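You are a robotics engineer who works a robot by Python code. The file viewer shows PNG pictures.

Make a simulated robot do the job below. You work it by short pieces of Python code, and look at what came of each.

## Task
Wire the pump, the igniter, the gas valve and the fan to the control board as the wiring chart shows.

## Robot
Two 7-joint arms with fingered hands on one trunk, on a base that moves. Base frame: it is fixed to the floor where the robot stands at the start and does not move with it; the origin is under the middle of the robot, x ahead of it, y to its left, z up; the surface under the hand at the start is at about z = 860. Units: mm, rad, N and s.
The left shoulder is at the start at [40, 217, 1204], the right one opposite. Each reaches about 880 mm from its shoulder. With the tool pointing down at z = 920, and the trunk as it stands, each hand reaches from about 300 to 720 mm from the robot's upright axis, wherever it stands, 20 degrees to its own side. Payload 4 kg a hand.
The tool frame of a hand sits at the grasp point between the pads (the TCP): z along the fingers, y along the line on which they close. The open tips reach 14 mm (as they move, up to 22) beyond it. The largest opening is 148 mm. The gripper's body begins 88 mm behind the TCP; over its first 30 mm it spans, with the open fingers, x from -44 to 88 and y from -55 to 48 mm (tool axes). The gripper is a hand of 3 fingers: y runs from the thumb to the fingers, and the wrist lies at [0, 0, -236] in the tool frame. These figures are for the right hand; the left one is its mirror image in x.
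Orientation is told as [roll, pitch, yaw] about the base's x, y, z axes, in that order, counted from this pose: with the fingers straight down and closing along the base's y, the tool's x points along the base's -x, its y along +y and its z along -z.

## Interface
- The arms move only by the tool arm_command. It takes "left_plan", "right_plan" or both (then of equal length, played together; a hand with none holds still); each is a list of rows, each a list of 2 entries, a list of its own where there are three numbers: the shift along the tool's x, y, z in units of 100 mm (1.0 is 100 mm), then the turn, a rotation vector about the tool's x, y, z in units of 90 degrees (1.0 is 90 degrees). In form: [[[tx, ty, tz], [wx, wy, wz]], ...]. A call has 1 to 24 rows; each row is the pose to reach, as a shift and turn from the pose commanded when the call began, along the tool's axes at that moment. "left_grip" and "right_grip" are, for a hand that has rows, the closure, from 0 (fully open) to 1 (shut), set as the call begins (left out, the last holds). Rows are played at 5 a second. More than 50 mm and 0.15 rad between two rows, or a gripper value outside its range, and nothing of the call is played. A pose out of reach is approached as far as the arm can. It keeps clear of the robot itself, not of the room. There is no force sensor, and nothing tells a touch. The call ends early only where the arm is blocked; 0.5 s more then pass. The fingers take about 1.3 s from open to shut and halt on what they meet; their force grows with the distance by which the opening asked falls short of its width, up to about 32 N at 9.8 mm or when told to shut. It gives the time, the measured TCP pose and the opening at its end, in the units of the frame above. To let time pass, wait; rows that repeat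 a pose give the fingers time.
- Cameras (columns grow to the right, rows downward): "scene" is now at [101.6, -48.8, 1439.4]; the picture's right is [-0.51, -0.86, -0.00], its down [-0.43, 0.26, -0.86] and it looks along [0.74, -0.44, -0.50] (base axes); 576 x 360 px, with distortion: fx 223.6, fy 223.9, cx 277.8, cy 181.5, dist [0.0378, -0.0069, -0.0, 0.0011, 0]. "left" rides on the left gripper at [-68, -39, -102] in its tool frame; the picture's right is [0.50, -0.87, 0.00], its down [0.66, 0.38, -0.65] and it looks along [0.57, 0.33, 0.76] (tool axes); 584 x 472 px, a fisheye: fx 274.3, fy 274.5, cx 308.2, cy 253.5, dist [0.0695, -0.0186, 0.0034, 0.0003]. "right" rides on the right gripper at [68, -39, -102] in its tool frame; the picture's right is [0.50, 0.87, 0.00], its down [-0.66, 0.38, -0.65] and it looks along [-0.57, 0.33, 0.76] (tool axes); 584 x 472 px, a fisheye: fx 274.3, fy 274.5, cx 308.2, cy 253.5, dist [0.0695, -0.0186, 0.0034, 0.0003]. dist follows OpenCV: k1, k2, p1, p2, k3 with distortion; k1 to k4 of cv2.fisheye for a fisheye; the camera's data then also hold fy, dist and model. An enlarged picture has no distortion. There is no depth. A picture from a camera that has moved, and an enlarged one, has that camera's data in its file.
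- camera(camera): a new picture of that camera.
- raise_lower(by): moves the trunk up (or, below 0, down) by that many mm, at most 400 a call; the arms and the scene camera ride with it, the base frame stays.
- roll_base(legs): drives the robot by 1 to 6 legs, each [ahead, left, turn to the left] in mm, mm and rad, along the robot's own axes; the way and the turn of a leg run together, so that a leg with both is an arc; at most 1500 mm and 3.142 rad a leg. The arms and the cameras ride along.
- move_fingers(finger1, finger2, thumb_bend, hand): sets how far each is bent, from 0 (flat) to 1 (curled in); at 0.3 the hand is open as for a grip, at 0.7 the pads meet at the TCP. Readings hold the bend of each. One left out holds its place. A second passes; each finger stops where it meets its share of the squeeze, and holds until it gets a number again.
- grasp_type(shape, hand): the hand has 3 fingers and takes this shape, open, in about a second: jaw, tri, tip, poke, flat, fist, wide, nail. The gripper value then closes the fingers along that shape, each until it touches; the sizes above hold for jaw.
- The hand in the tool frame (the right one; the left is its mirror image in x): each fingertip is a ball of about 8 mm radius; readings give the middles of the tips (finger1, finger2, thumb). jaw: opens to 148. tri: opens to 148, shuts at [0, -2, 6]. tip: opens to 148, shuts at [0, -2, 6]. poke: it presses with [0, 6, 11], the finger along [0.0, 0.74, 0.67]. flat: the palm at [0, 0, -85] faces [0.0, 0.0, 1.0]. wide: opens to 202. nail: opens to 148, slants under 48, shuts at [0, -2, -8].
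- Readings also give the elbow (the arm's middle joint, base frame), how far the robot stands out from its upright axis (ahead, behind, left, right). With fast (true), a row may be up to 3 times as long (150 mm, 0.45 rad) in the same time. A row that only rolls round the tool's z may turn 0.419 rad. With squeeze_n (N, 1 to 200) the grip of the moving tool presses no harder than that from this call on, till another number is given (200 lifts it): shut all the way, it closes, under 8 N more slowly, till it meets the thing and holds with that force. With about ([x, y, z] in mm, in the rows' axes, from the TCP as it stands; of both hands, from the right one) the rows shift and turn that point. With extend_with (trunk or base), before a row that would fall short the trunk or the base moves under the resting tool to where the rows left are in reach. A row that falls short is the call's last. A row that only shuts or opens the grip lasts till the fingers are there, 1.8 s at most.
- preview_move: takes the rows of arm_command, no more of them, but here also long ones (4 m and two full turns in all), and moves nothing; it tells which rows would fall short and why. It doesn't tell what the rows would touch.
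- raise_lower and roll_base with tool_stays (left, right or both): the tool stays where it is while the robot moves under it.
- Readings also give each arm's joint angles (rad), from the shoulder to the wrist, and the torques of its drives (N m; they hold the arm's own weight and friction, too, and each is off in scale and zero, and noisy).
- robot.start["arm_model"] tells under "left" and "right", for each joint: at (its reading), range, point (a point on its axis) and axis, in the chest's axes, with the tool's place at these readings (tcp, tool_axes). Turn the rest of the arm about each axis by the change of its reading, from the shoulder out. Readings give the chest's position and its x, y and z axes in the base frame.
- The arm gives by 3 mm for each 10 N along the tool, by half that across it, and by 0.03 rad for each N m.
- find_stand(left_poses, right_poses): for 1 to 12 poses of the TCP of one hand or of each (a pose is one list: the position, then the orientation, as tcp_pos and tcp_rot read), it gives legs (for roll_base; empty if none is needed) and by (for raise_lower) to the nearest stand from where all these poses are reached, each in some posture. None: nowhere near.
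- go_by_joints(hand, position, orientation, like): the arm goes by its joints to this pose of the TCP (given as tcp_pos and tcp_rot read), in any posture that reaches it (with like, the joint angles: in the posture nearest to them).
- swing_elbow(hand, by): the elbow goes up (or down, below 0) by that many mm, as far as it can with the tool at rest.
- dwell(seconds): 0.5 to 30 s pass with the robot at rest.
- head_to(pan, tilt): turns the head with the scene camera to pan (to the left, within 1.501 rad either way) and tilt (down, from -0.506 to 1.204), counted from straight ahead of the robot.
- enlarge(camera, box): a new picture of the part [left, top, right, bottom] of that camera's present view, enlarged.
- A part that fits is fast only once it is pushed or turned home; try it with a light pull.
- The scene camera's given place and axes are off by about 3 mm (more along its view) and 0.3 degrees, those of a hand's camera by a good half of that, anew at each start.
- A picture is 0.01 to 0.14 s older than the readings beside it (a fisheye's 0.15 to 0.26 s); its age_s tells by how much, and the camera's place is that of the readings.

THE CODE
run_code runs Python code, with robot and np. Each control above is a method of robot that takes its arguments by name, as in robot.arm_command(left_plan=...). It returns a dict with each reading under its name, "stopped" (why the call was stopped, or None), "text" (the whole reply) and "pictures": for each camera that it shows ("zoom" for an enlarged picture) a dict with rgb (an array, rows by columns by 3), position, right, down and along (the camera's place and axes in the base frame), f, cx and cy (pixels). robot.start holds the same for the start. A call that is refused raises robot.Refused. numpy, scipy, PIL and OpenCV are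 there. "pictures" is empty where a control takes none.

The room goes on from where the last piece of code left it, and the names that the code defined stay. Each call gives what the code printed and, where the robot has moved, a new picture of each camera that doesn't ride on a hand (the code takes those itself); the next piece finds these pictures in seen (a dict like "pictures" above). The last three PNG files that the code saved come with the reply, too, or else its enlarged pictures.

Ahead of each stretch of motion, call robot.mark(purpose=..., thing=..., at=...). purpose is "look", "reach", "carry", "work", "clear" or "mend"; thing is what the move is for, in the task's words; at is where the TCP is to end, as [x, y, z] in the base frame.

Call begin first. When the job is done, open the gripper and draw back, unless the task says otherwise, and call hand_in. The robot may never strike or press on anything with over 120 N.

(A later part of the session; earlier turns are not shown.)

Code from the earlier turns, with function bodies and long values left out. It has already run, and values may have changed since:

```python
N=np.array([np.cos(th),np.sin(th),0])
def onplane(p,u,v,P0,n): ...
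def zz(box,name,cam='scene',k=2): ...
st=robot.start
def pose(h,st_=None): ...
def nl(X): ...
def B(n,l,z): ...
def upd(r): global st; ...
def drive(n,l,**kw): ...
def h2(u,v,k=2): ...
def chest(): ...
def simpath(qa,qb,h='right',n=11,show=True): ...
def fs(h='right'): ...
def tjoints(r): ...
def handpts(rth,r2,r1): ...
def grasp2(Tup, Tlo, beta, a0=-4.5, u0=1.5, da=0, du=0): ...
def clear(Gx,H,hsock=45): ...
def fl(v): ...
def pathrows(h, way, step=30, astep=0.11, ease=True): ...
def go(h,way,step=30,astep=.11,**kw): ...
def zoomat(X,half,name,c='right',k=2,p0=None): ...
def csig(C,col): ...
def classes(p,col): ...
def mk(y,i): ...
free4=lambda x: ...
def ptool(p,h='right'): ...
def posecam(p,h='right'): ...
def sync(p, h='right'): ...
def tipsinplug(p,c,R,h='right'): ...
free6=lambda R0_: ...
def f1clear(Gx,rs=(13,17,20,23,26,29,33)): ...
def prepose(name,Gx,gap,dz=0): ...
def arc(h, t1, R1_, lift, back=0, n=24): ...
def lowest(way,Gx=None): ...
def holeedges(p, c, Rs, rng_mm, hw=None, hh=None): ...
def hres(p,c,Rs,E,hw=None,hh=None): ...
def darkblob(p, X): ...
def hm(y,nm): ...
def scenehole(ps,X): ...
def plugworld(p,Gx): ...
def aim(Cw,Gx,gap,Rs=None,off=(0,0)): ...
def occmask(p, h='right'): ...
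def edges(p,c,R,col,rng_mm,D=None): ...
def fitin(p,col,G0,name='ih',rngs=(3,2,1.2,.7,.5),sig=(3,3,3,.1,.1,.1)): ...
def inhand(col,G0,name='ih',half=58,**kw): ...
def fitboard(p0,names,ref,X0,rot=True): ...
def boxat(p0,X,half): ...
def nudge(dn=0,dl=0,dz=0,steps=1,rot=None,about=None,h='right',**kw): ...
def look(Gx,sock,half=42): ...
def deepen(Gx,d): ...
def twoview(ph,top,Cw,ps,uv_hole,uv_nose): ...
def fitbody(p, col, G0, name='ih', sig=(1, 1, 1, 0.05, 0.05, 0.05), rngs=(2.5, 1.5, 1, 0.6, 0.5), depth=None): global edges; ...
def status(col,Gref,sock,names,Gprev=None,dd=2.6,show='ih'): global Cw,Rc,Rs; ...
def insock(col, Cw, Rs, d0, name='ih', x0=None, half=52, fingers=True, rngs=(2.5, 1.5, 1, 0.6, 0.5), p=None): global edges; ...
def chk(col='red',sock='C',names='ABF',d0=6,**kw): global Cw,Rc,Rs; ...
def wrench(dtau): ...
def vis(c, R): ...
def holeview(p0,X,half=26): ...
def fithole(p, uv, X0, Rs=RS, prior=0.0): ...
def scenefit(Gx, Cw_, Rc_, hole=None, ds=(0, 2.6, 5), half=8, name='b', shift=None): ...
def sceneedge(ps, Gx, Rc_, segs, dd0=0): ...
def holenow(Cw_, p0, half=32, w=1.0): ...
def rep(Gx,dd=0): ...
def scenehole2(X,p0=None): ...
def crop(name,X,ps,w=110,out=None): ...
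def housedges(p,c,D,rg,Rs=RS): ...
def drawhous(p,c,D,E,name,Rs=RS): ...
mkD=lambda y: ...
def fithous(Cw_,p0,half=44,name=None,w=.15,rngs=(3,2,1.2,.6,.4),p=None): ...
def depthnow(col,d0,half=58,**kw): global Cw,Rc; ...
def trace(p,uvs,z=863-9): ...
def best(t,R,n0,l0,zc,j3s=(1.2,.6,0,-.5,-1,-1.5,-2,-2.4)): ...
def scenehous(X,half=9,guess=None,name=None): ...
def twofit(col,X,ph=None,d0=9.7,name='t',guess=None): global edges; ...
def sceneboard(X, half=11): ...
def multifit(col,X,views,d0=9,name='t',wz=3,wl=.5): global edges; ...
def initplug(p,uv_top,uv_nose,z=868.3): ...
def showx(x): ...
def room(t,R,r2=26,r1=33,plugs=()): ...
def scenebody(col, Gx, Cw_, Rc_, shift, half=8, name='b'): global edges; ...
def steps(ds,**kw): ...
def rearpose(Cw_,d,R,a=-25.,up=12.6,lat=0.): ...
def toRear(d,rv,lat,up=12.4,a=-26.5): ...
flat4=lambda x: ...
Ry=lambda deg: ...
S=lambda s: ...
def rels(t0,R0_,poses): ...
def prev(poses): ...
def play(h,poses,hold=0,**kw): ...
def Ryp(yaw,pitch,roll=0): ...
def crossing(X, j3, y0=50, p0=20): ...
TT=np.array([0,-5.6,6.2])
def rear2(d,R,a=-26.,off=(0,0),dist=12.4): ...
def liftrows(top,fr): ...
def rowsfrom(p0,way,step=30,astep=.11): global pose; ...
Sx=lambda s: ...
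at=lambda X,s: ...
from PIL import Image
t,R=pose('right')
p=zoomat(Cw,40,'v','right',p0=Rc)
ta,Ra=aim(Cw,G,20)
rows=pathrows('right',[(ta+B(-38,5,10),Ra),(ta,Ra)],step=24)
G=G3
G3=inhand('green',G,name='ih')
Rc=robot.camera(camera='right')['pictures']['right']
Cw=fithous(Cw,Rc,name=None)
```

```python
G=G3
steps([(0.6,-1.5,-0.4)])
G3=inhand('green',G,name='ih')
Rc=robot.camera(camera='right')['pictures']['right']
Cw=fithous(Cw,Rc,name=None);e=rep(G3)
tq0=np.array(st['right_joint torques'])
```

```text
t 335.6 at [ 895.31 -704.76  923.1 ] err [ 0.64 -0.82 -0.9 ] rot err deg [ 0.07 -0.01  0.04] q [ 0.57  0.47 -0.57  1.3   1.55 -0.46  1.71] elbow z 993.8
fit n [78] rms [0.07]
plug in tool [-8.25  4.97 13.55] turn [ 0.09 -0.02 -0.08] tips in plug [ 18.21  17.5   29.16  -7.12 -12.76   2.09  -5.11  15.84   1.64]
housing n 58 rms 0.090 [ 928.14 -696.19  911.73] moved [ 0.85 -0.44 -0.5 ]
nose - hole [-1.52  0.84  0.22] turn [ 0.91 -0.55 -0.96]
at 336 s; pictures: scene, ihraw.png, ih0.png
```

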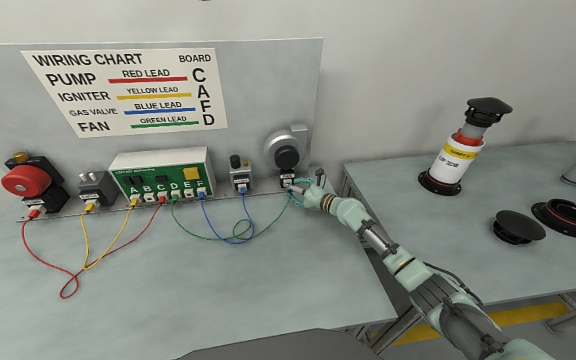

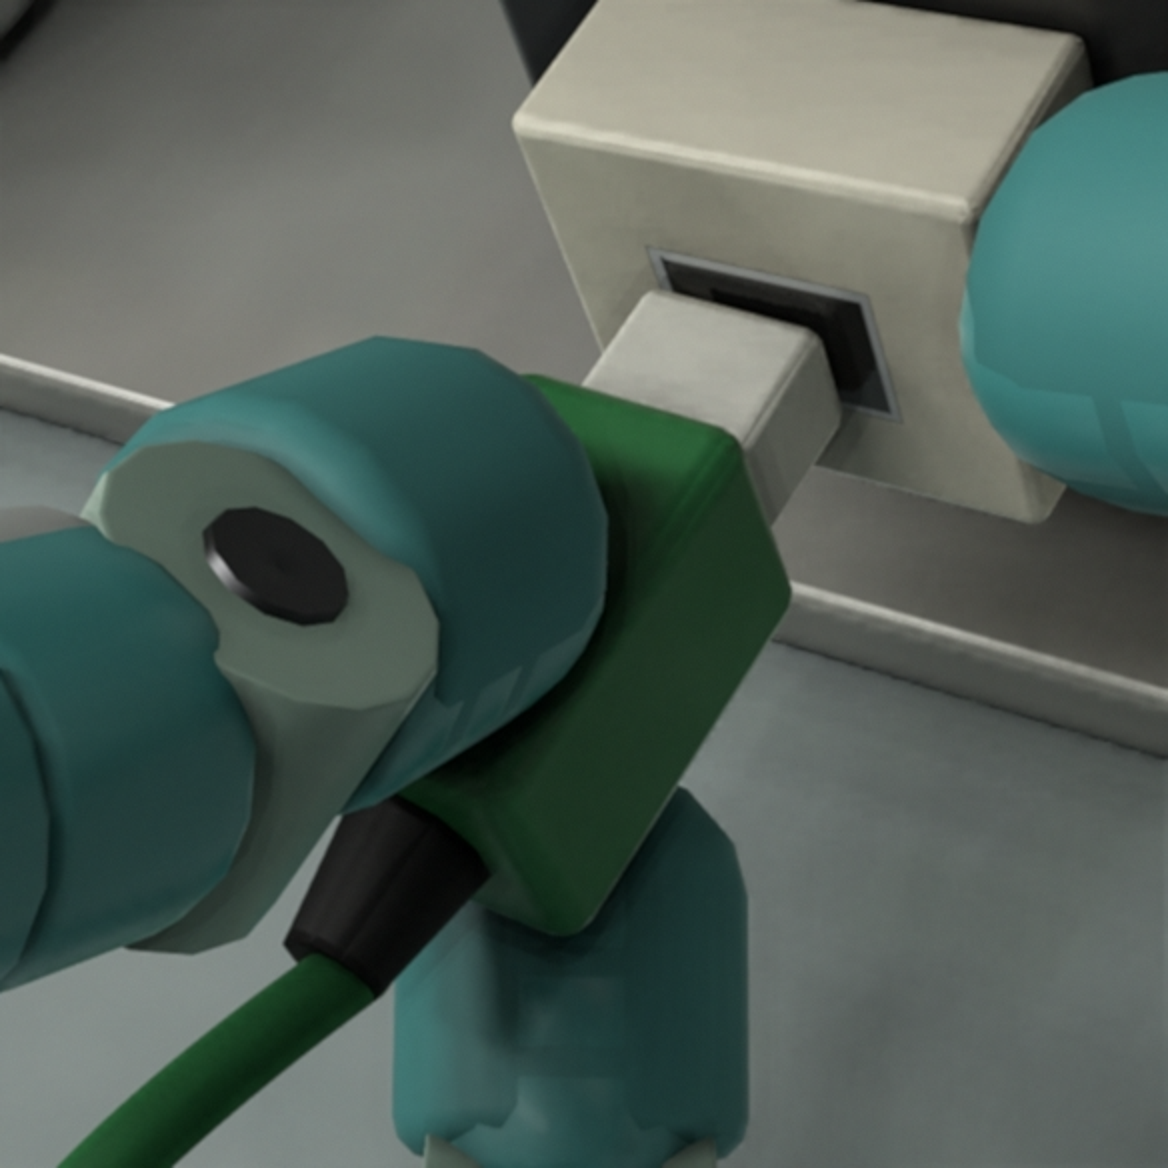

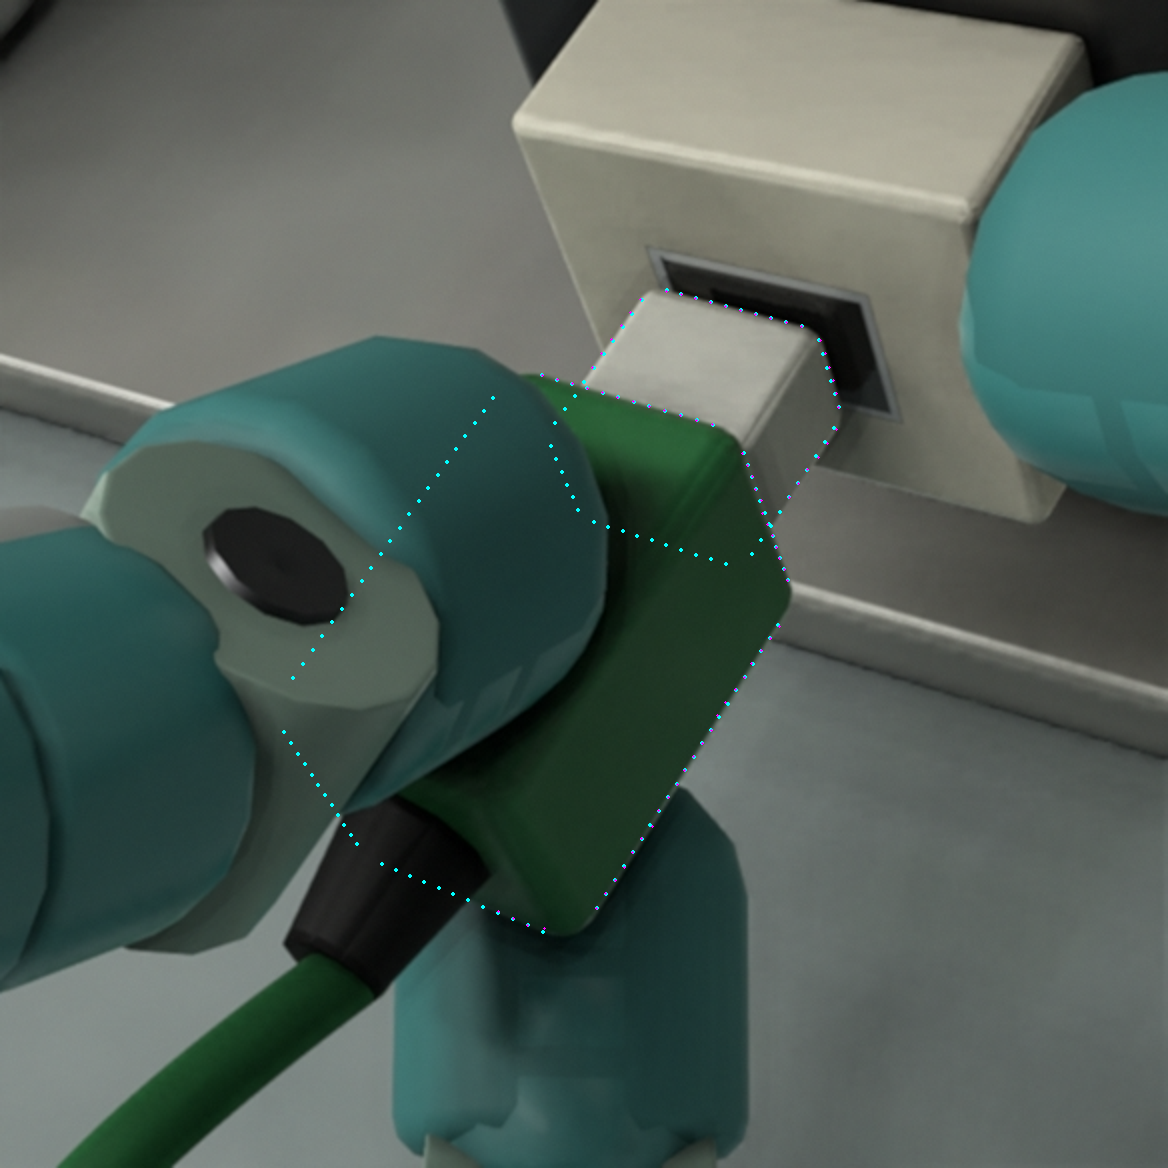

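```python
G=G3
steps([(0.6,-0.85,-0.15),(2.8,-0.85,-0.15),(5.4,-0.85,-0.15)])
print('F',wrench(np.array(st['right_joint torques'])-tq0))
x,Gd=depthnow('green',2.5)
```

```text
t 336.7 at [ 899.31 -703.77  923.4 ] err [-1.4   1.84  0.45] rot err deg [0.01 0.1  0.04] q [ 0.59  0.46 -0.57  1.27  1.58 -0.47  1.67] elbow z 995.0
F [ 3.26 -0.36 -0.79]
housing n 52 rms 0.070 [ 927.91 -695.73  912.86] moved [-0.23  0.47  1.13]
fit n [50] rms [0.05]
depth 2.3 off [-0.48  0.01] turn [ 1.24 -2.61 -1.96] tips (a,up,right) [ 19.59  17.49  28.93  -7.28 -12.05   2.54  -4.33  16.47   1.89]
at 337 s; pictures: scene, h.png, araw.png, a0.png
```

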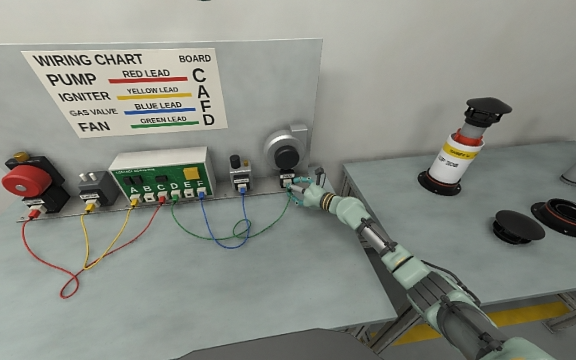

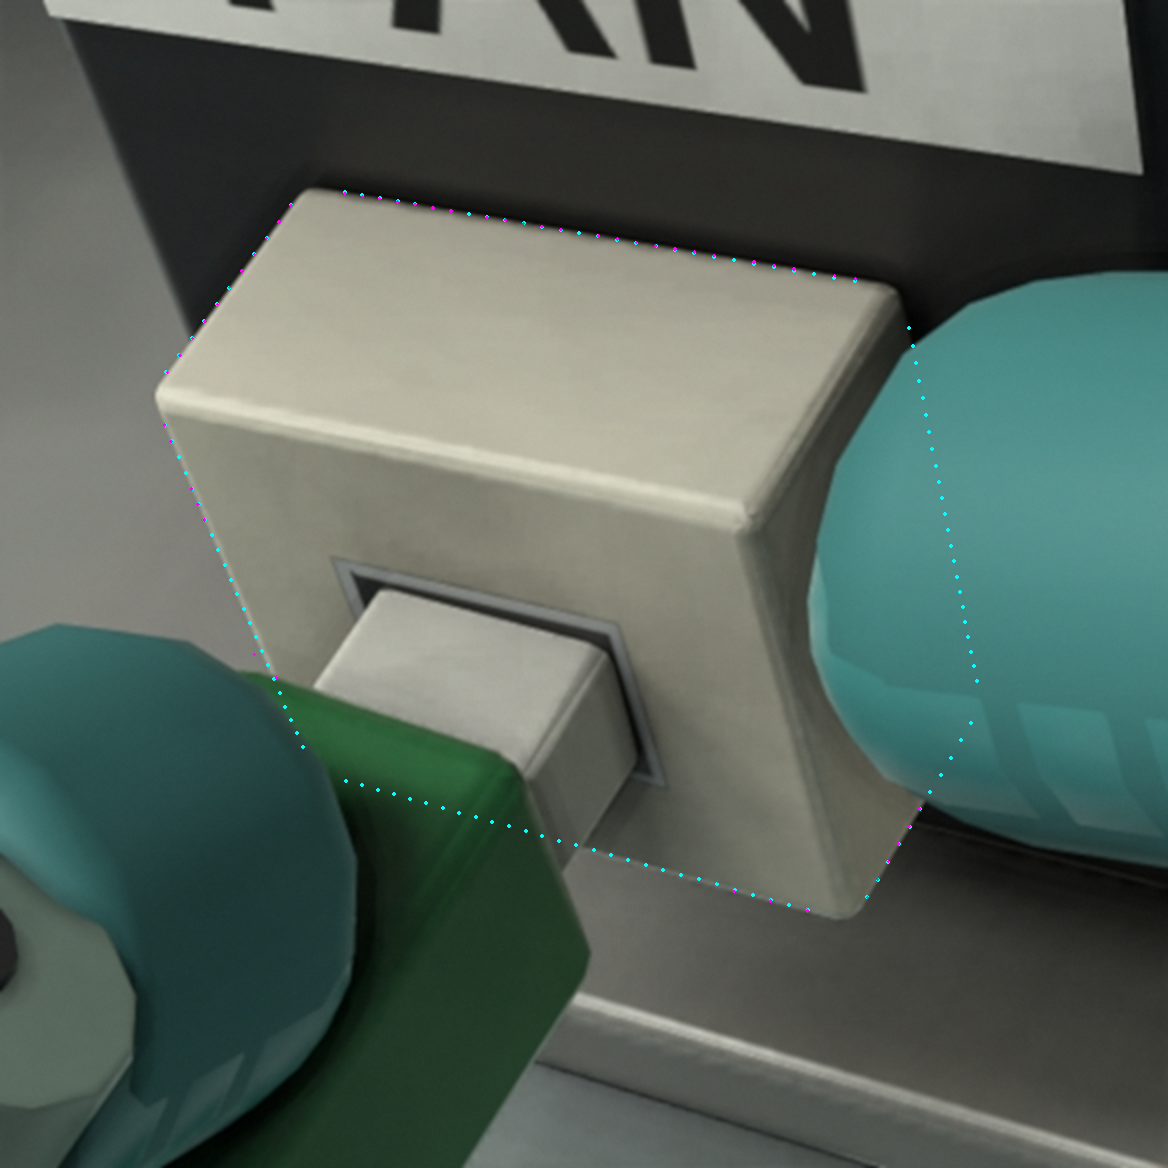

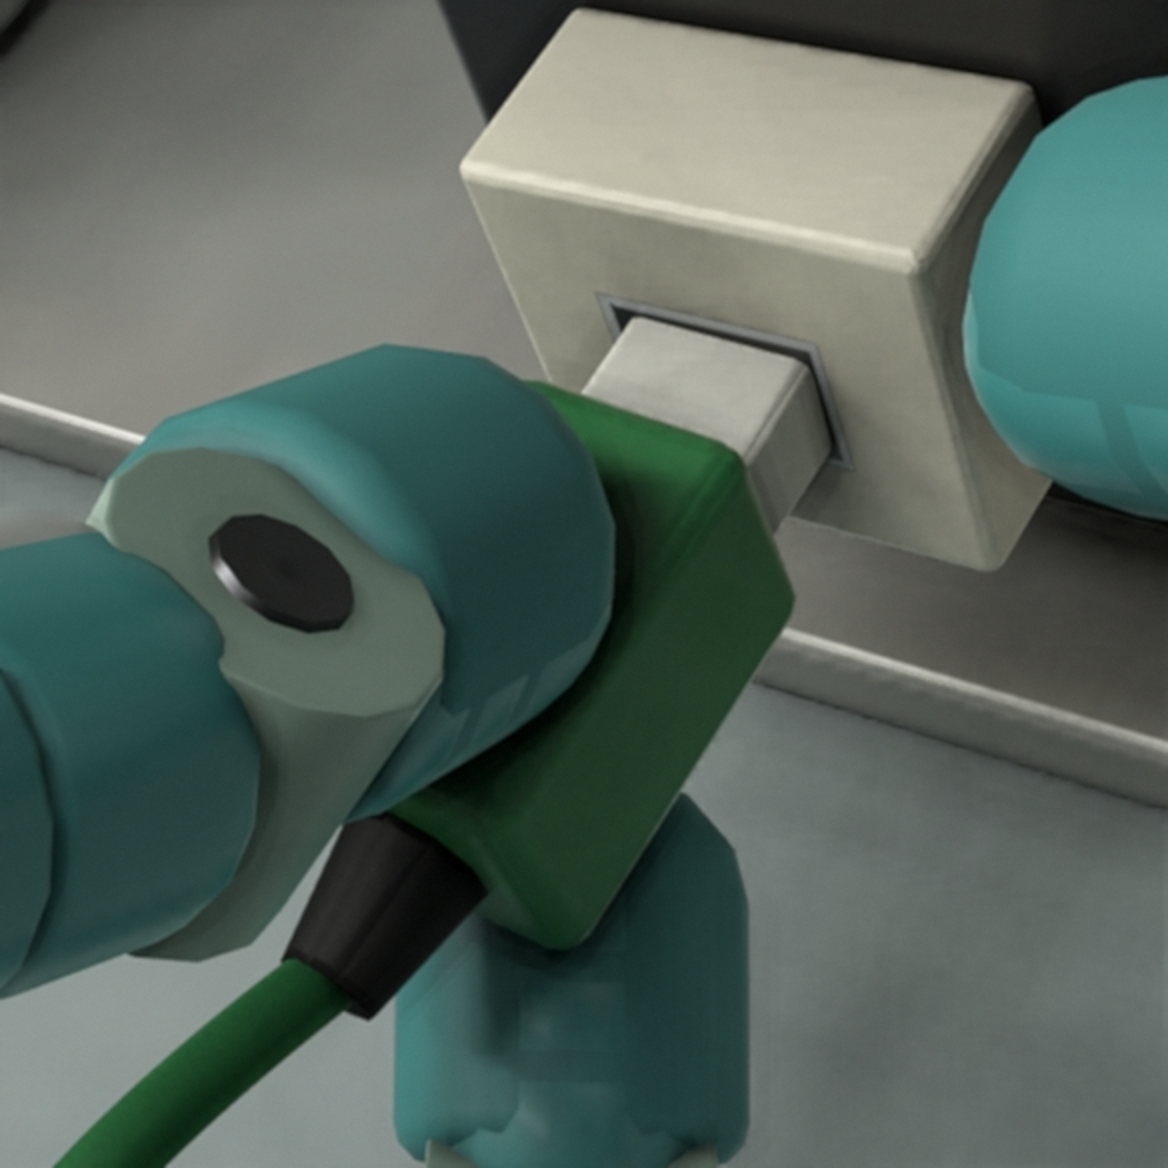

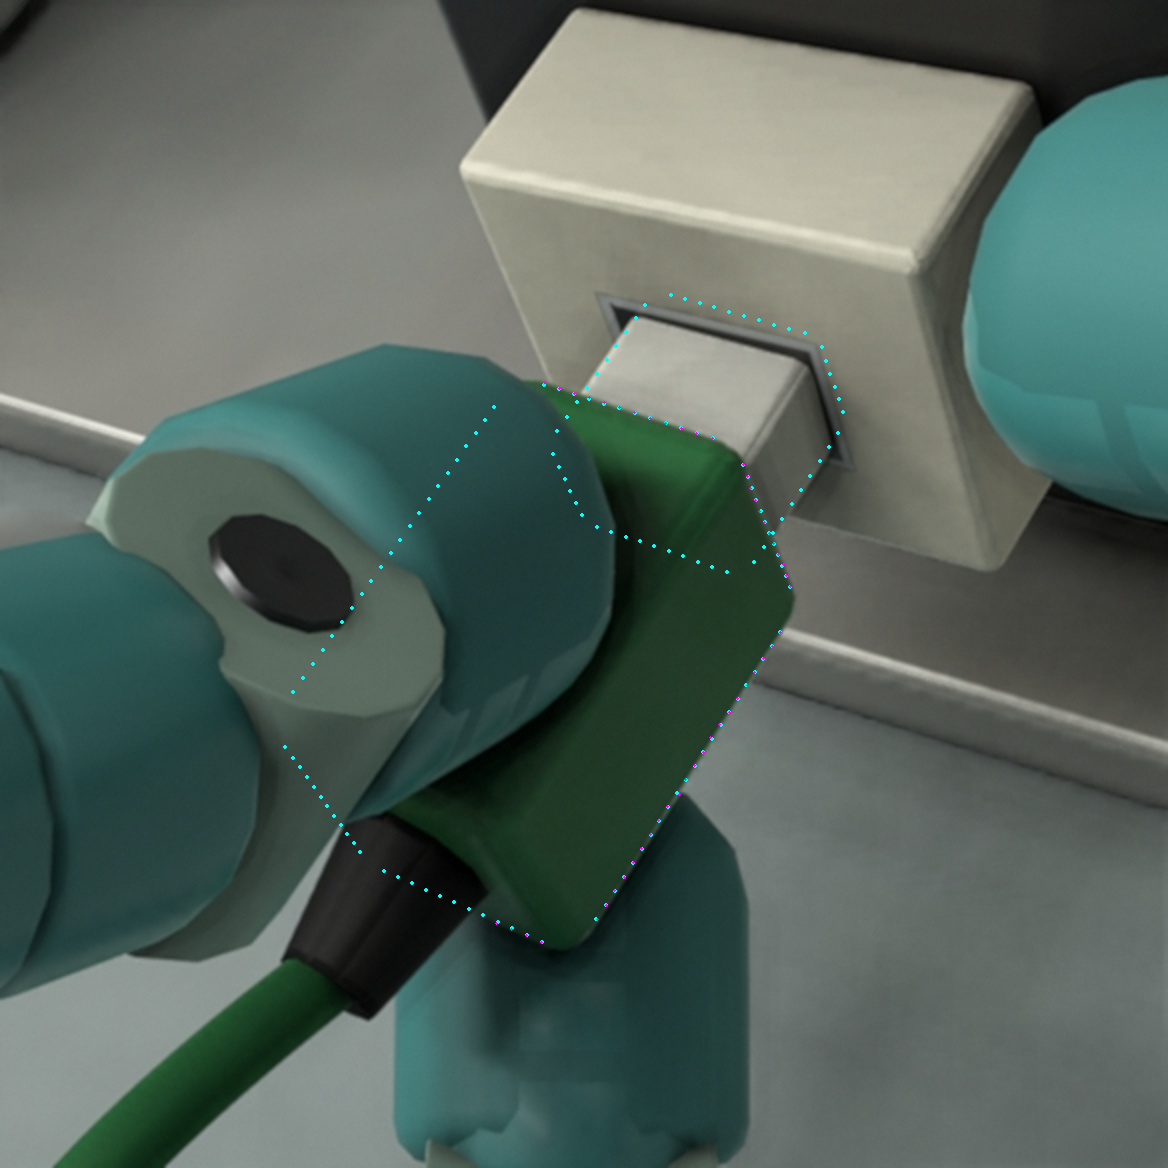

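```python
upd(robot.move_fingers(hand='right',finger2=0.82,thumb_bend=0.73,finger1=0.597))
print(st['right_bend'],st['right_fingertips'],'F',wrench(np.array(st['right_joint torques'])-tq0))
steps([(2.5,-0.2,0.9),(5,-0.2,1.3),(8,-0.2,1.3)])
print(st['right_bend'],st['right_fingertips'],'F',wrench(np.array(st['right_joint torques'])-tq0))
x,Gd=depthnow('green',5.5)
```

```text
[0.59, 0.6, 0.7] [[25.5, 14.1, 5.9], [-17.5, 15.2, 10.3], [-0.3, -3.1, 4.2]] F [ 6.92 -0.73 -2.88]
t 338.7 at [ 901.79 -703.    926.5 ] err [-4.64  0.01  1.  ] rot err deg [0.09 0.3  0.21] q [ 0.6   0.45 -0.57  1.24  1.61 -0.49  1.65] elbow z 997.1
[0.59, 0.6, 0.7] [[25.5, 14.1, 5.9], [-19.2, 14.1, 9.9], [-0.5, -2.7, 3.4]] F [15.33 -1.04 -2.03]
housing n 43 rms 0.067 [ 929.41 -695.54  912.28] moved [ 1.5   0.18 -0.59]
fit n [47] rms [0.06]
depth 4.0 off [-0.51  0.02] turn [-0.98 -3.97  0.51] tips (a,up,right) [ 17.33  18.16  25.7   -6.86 -10.13   0.62  -3.92  15.54   3.2 ]
at 339 s; pictures: scene, h.png, araw.png, a0.png
```

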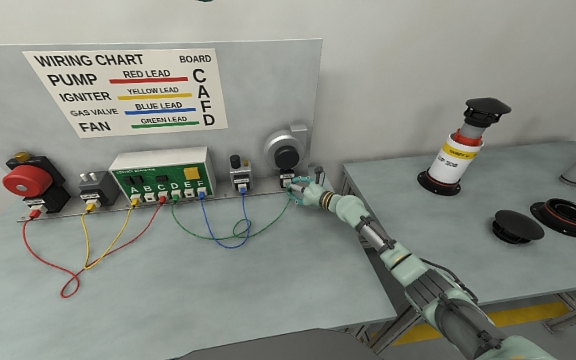

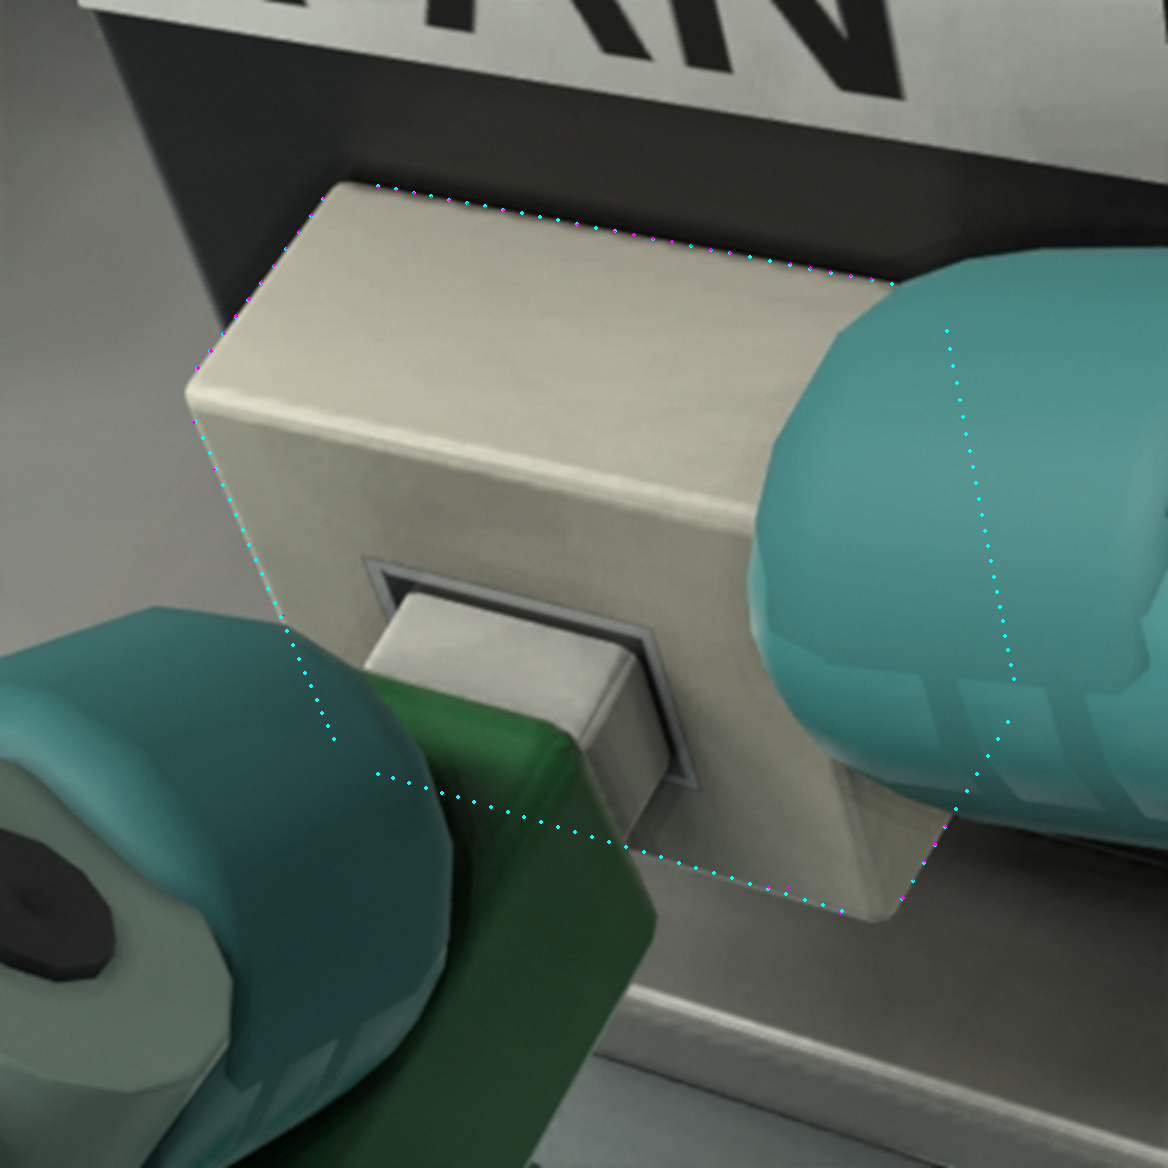

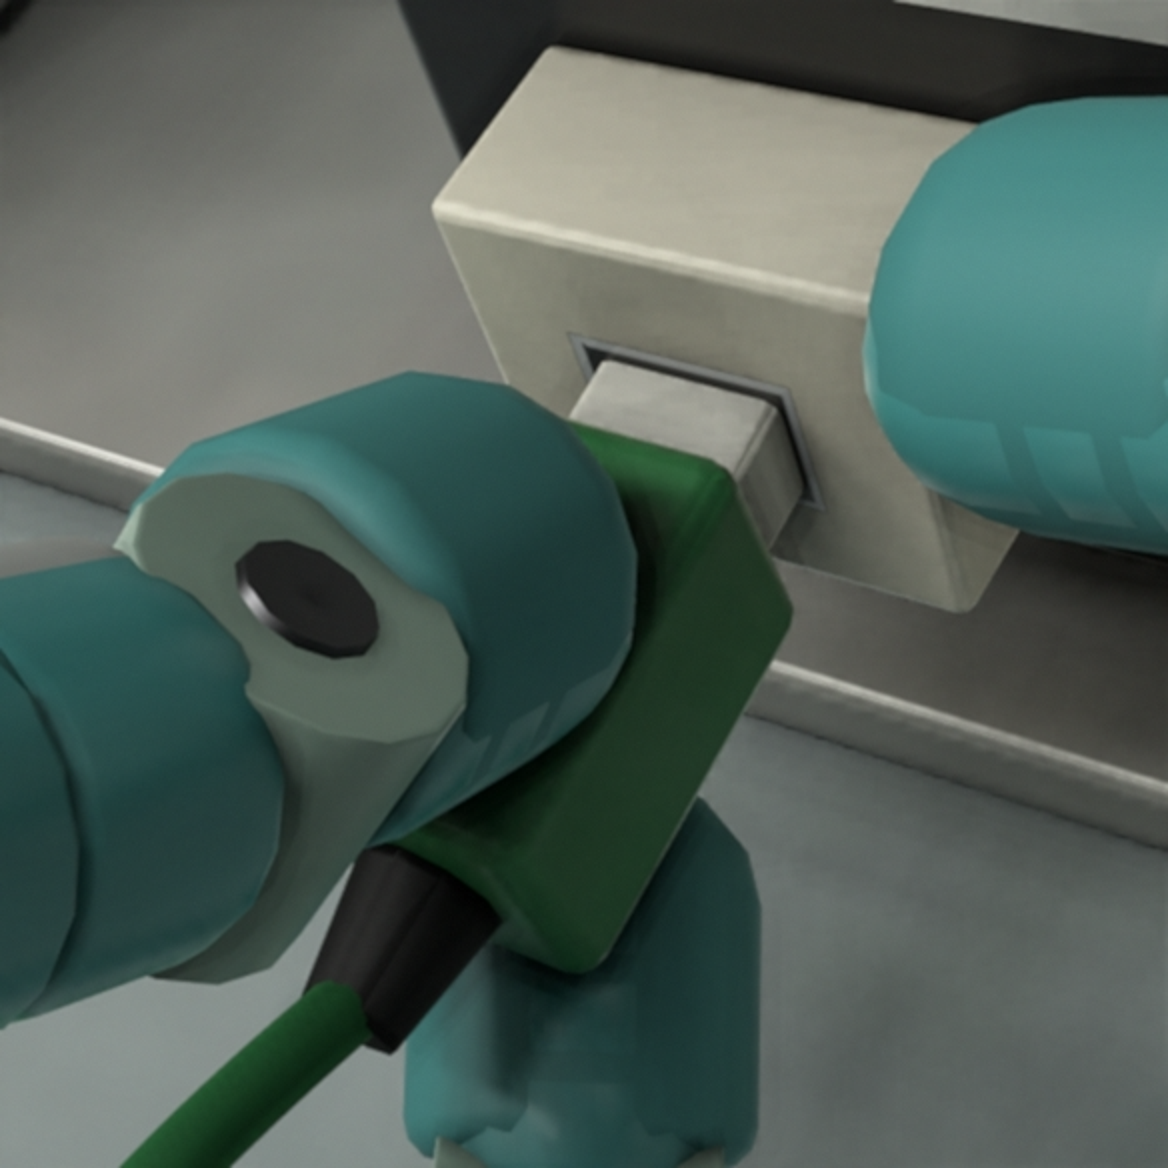

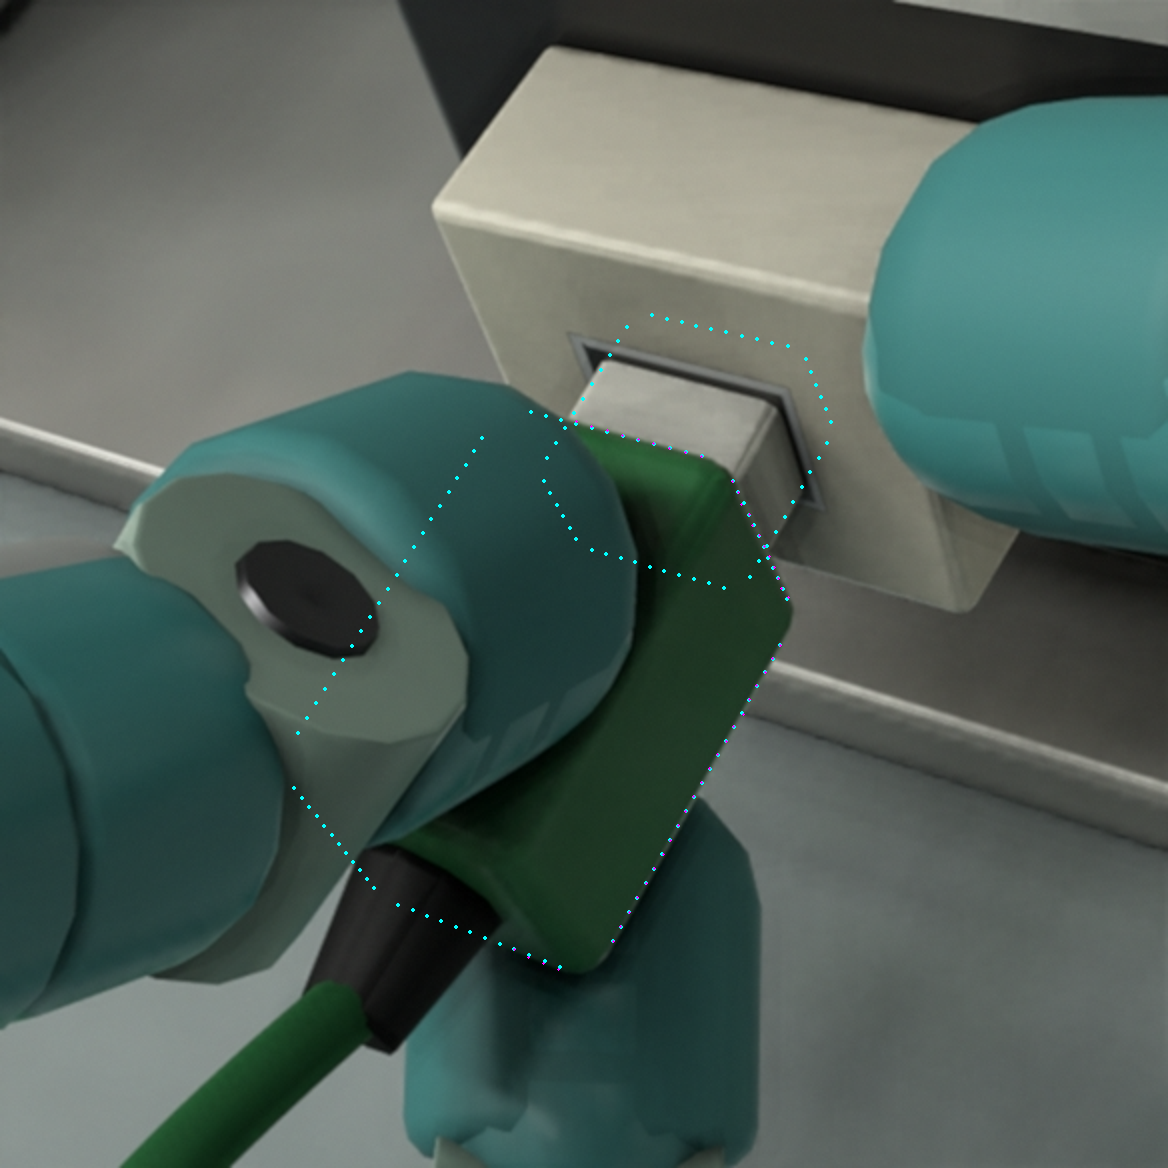

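```python
steps([(1.2,0.2,1.1),(3.8,0.3,1.3)])
print(st['right_bend'],st['right_fingertips'],'F',wrench(np.array(st['right_joint torques'])-tq0))
x,Gd=depthnow('green',6.5)
```

```text
t 339.6 at [ 907.64 -703.05  925.6 ] err [ 2.05 -0.35 -2.2 ] rot err deg [-0.07  0.01 -0.04] q [ 0.62  0.44 -0.56  1.22  1.63 -0.49  1.63] elbow z 1000.4
[0.59, 0.6, 0.71] [[25.5, 14.1, 5.9], [-20.1, 14.4, 10.3], [-0.5, -2.7, 3.4]] F [17.05  0.22 -3.41]
housing n 43 rms 0.121 [ 927.69 -694.47  913.03] moved [-1.72  1.08  0.75]
fit n [41] rms [0.09]
depth 5.7 off [-0.46 -0.  ] turn [-0.88 -2.25  0.44] tips (a,up,right) [ 19.91  19.19  26.4   -3.61 -10.67   0.84  -1.25  15.96   3.9 ]
at 340 s; pictures: scene, h.png, araw.png, a0.png
```

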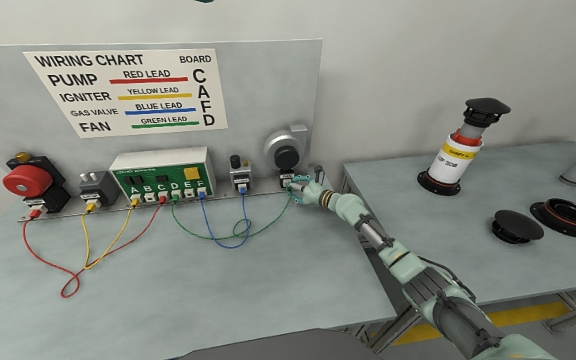

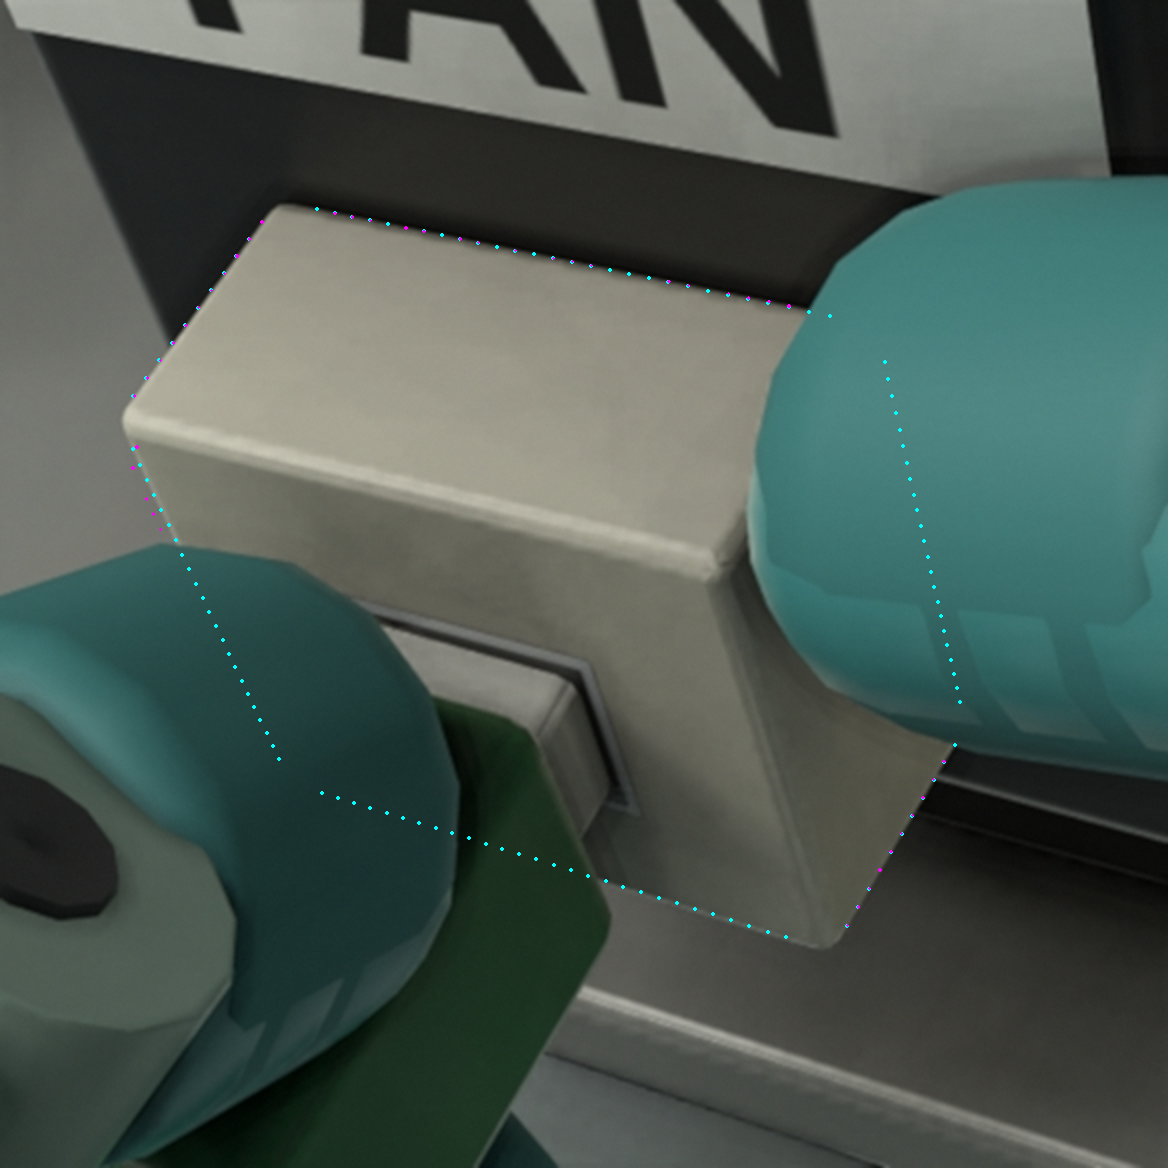

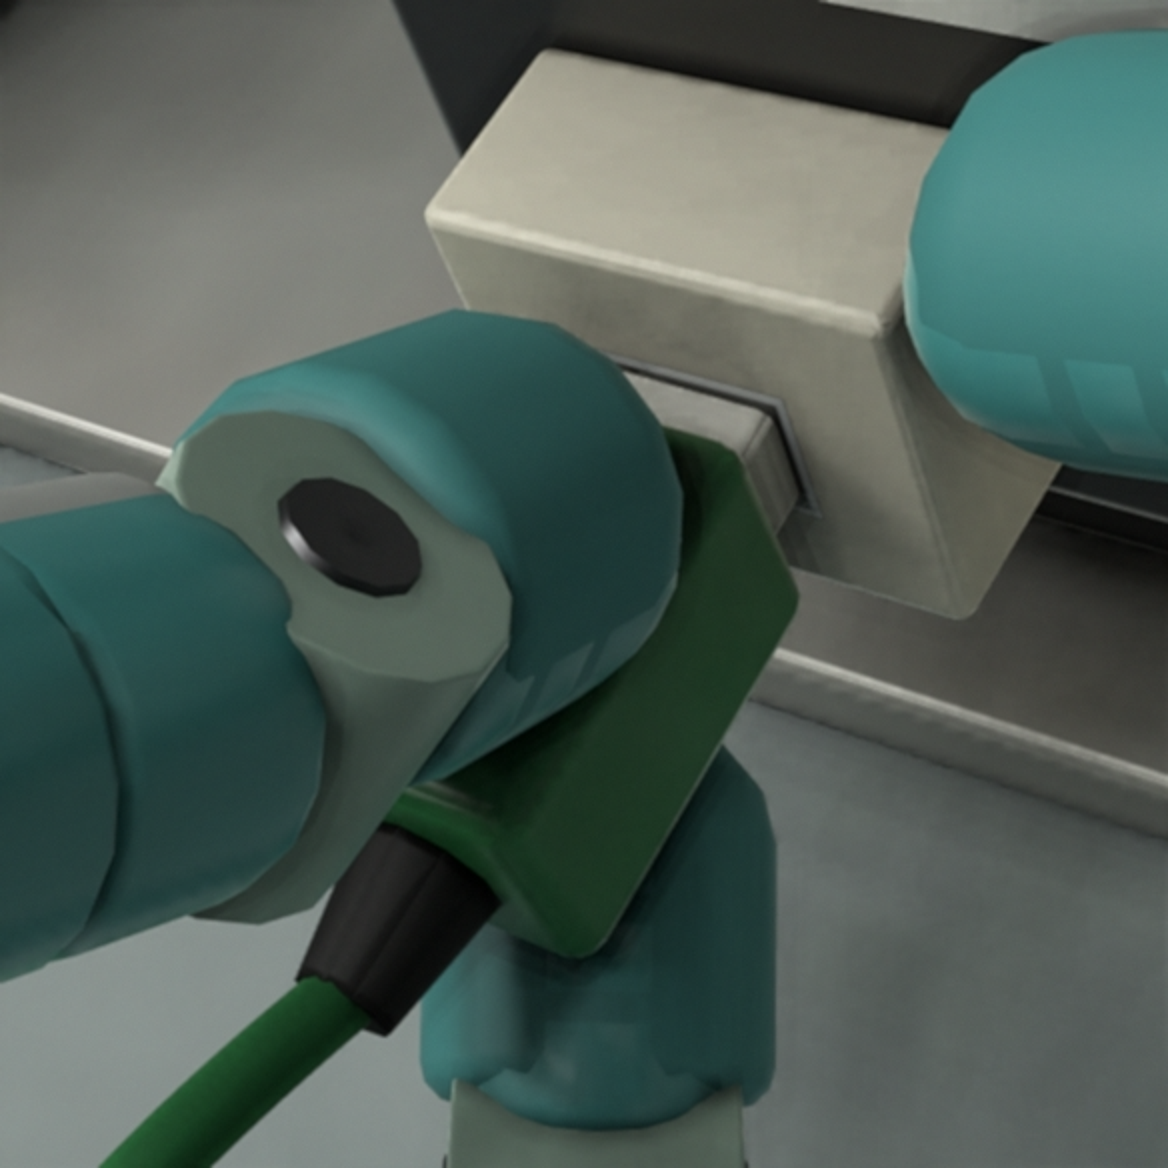

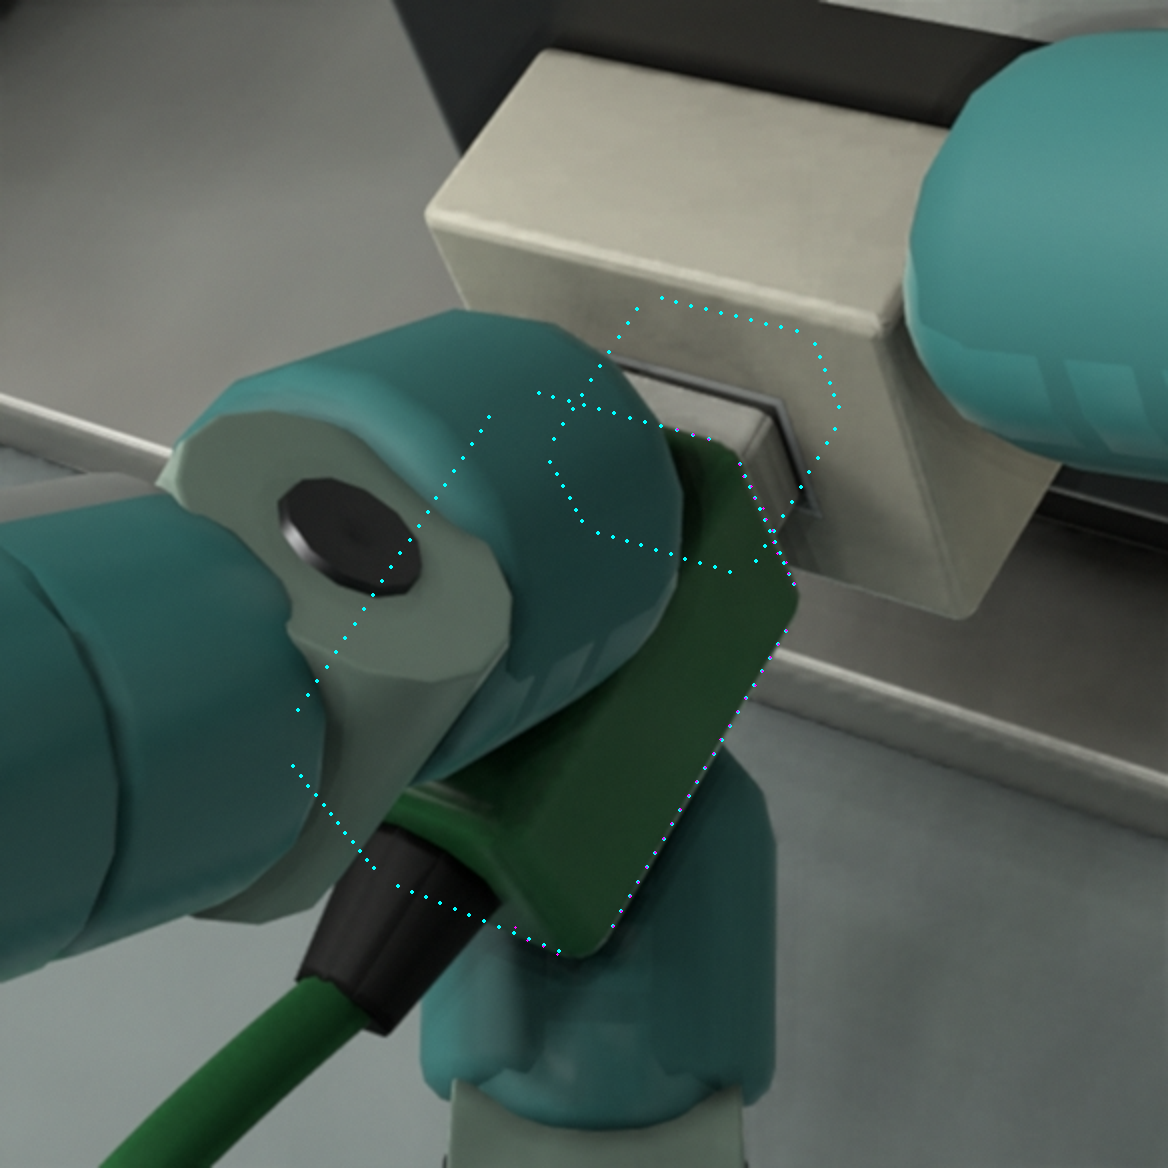

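```python
steps([(-3.5,0,0.2),(-7,0,0.4)])
print('F',wrench(np.array(st['right_joint torques'])-tq0))
upd(robot.move_fingers(hand='right',finger2=0.565,thumb_bend=0.70))
x,Gd=depthnow('green',5.7)
t,R=posecam(Rc);print('tips now',[nl(t+R@np.array(x_)-Cw) for x_ in st['right_fingertips']],'nominal thumb',nl(t+R@TT-Cw))
```

```text
t 340.4 at [ 905.98 -703.74  927.6 ] err [ 5.34 -0.7   1.6 ] rot err deg [-0.08 -0.09 -0.25] q [ 0.61  0.45 -0.57  1.25  1.59 -0.48  1.67] elbow z 998.9
F [ 3.9  -1.14 -1.24]
housing n 45 rms 0.077 [ 927.42 -695.41  912.81] moved [-0.27 -0.94 -0.22]
fit n [45] rms [0.06]
depth 5.8 off [-0.25  0.01] turn [-0.8  -1.13  0.12] tips (a,up,right) [ 19.05  19.65  27.77 -12.04 -16.22   1.54  -0.86  19.14   0.06]
tips now [array([  1.81, -27.74,  20.09]), array([-28.61,  -2.08, -16.75]), array([-18.13,  -0.09,  18.8 ])] nominal thumb [-17.49  -2.08  17.35]
at 342 s; pictures: scene, h.png, araw.png, a0.png
```

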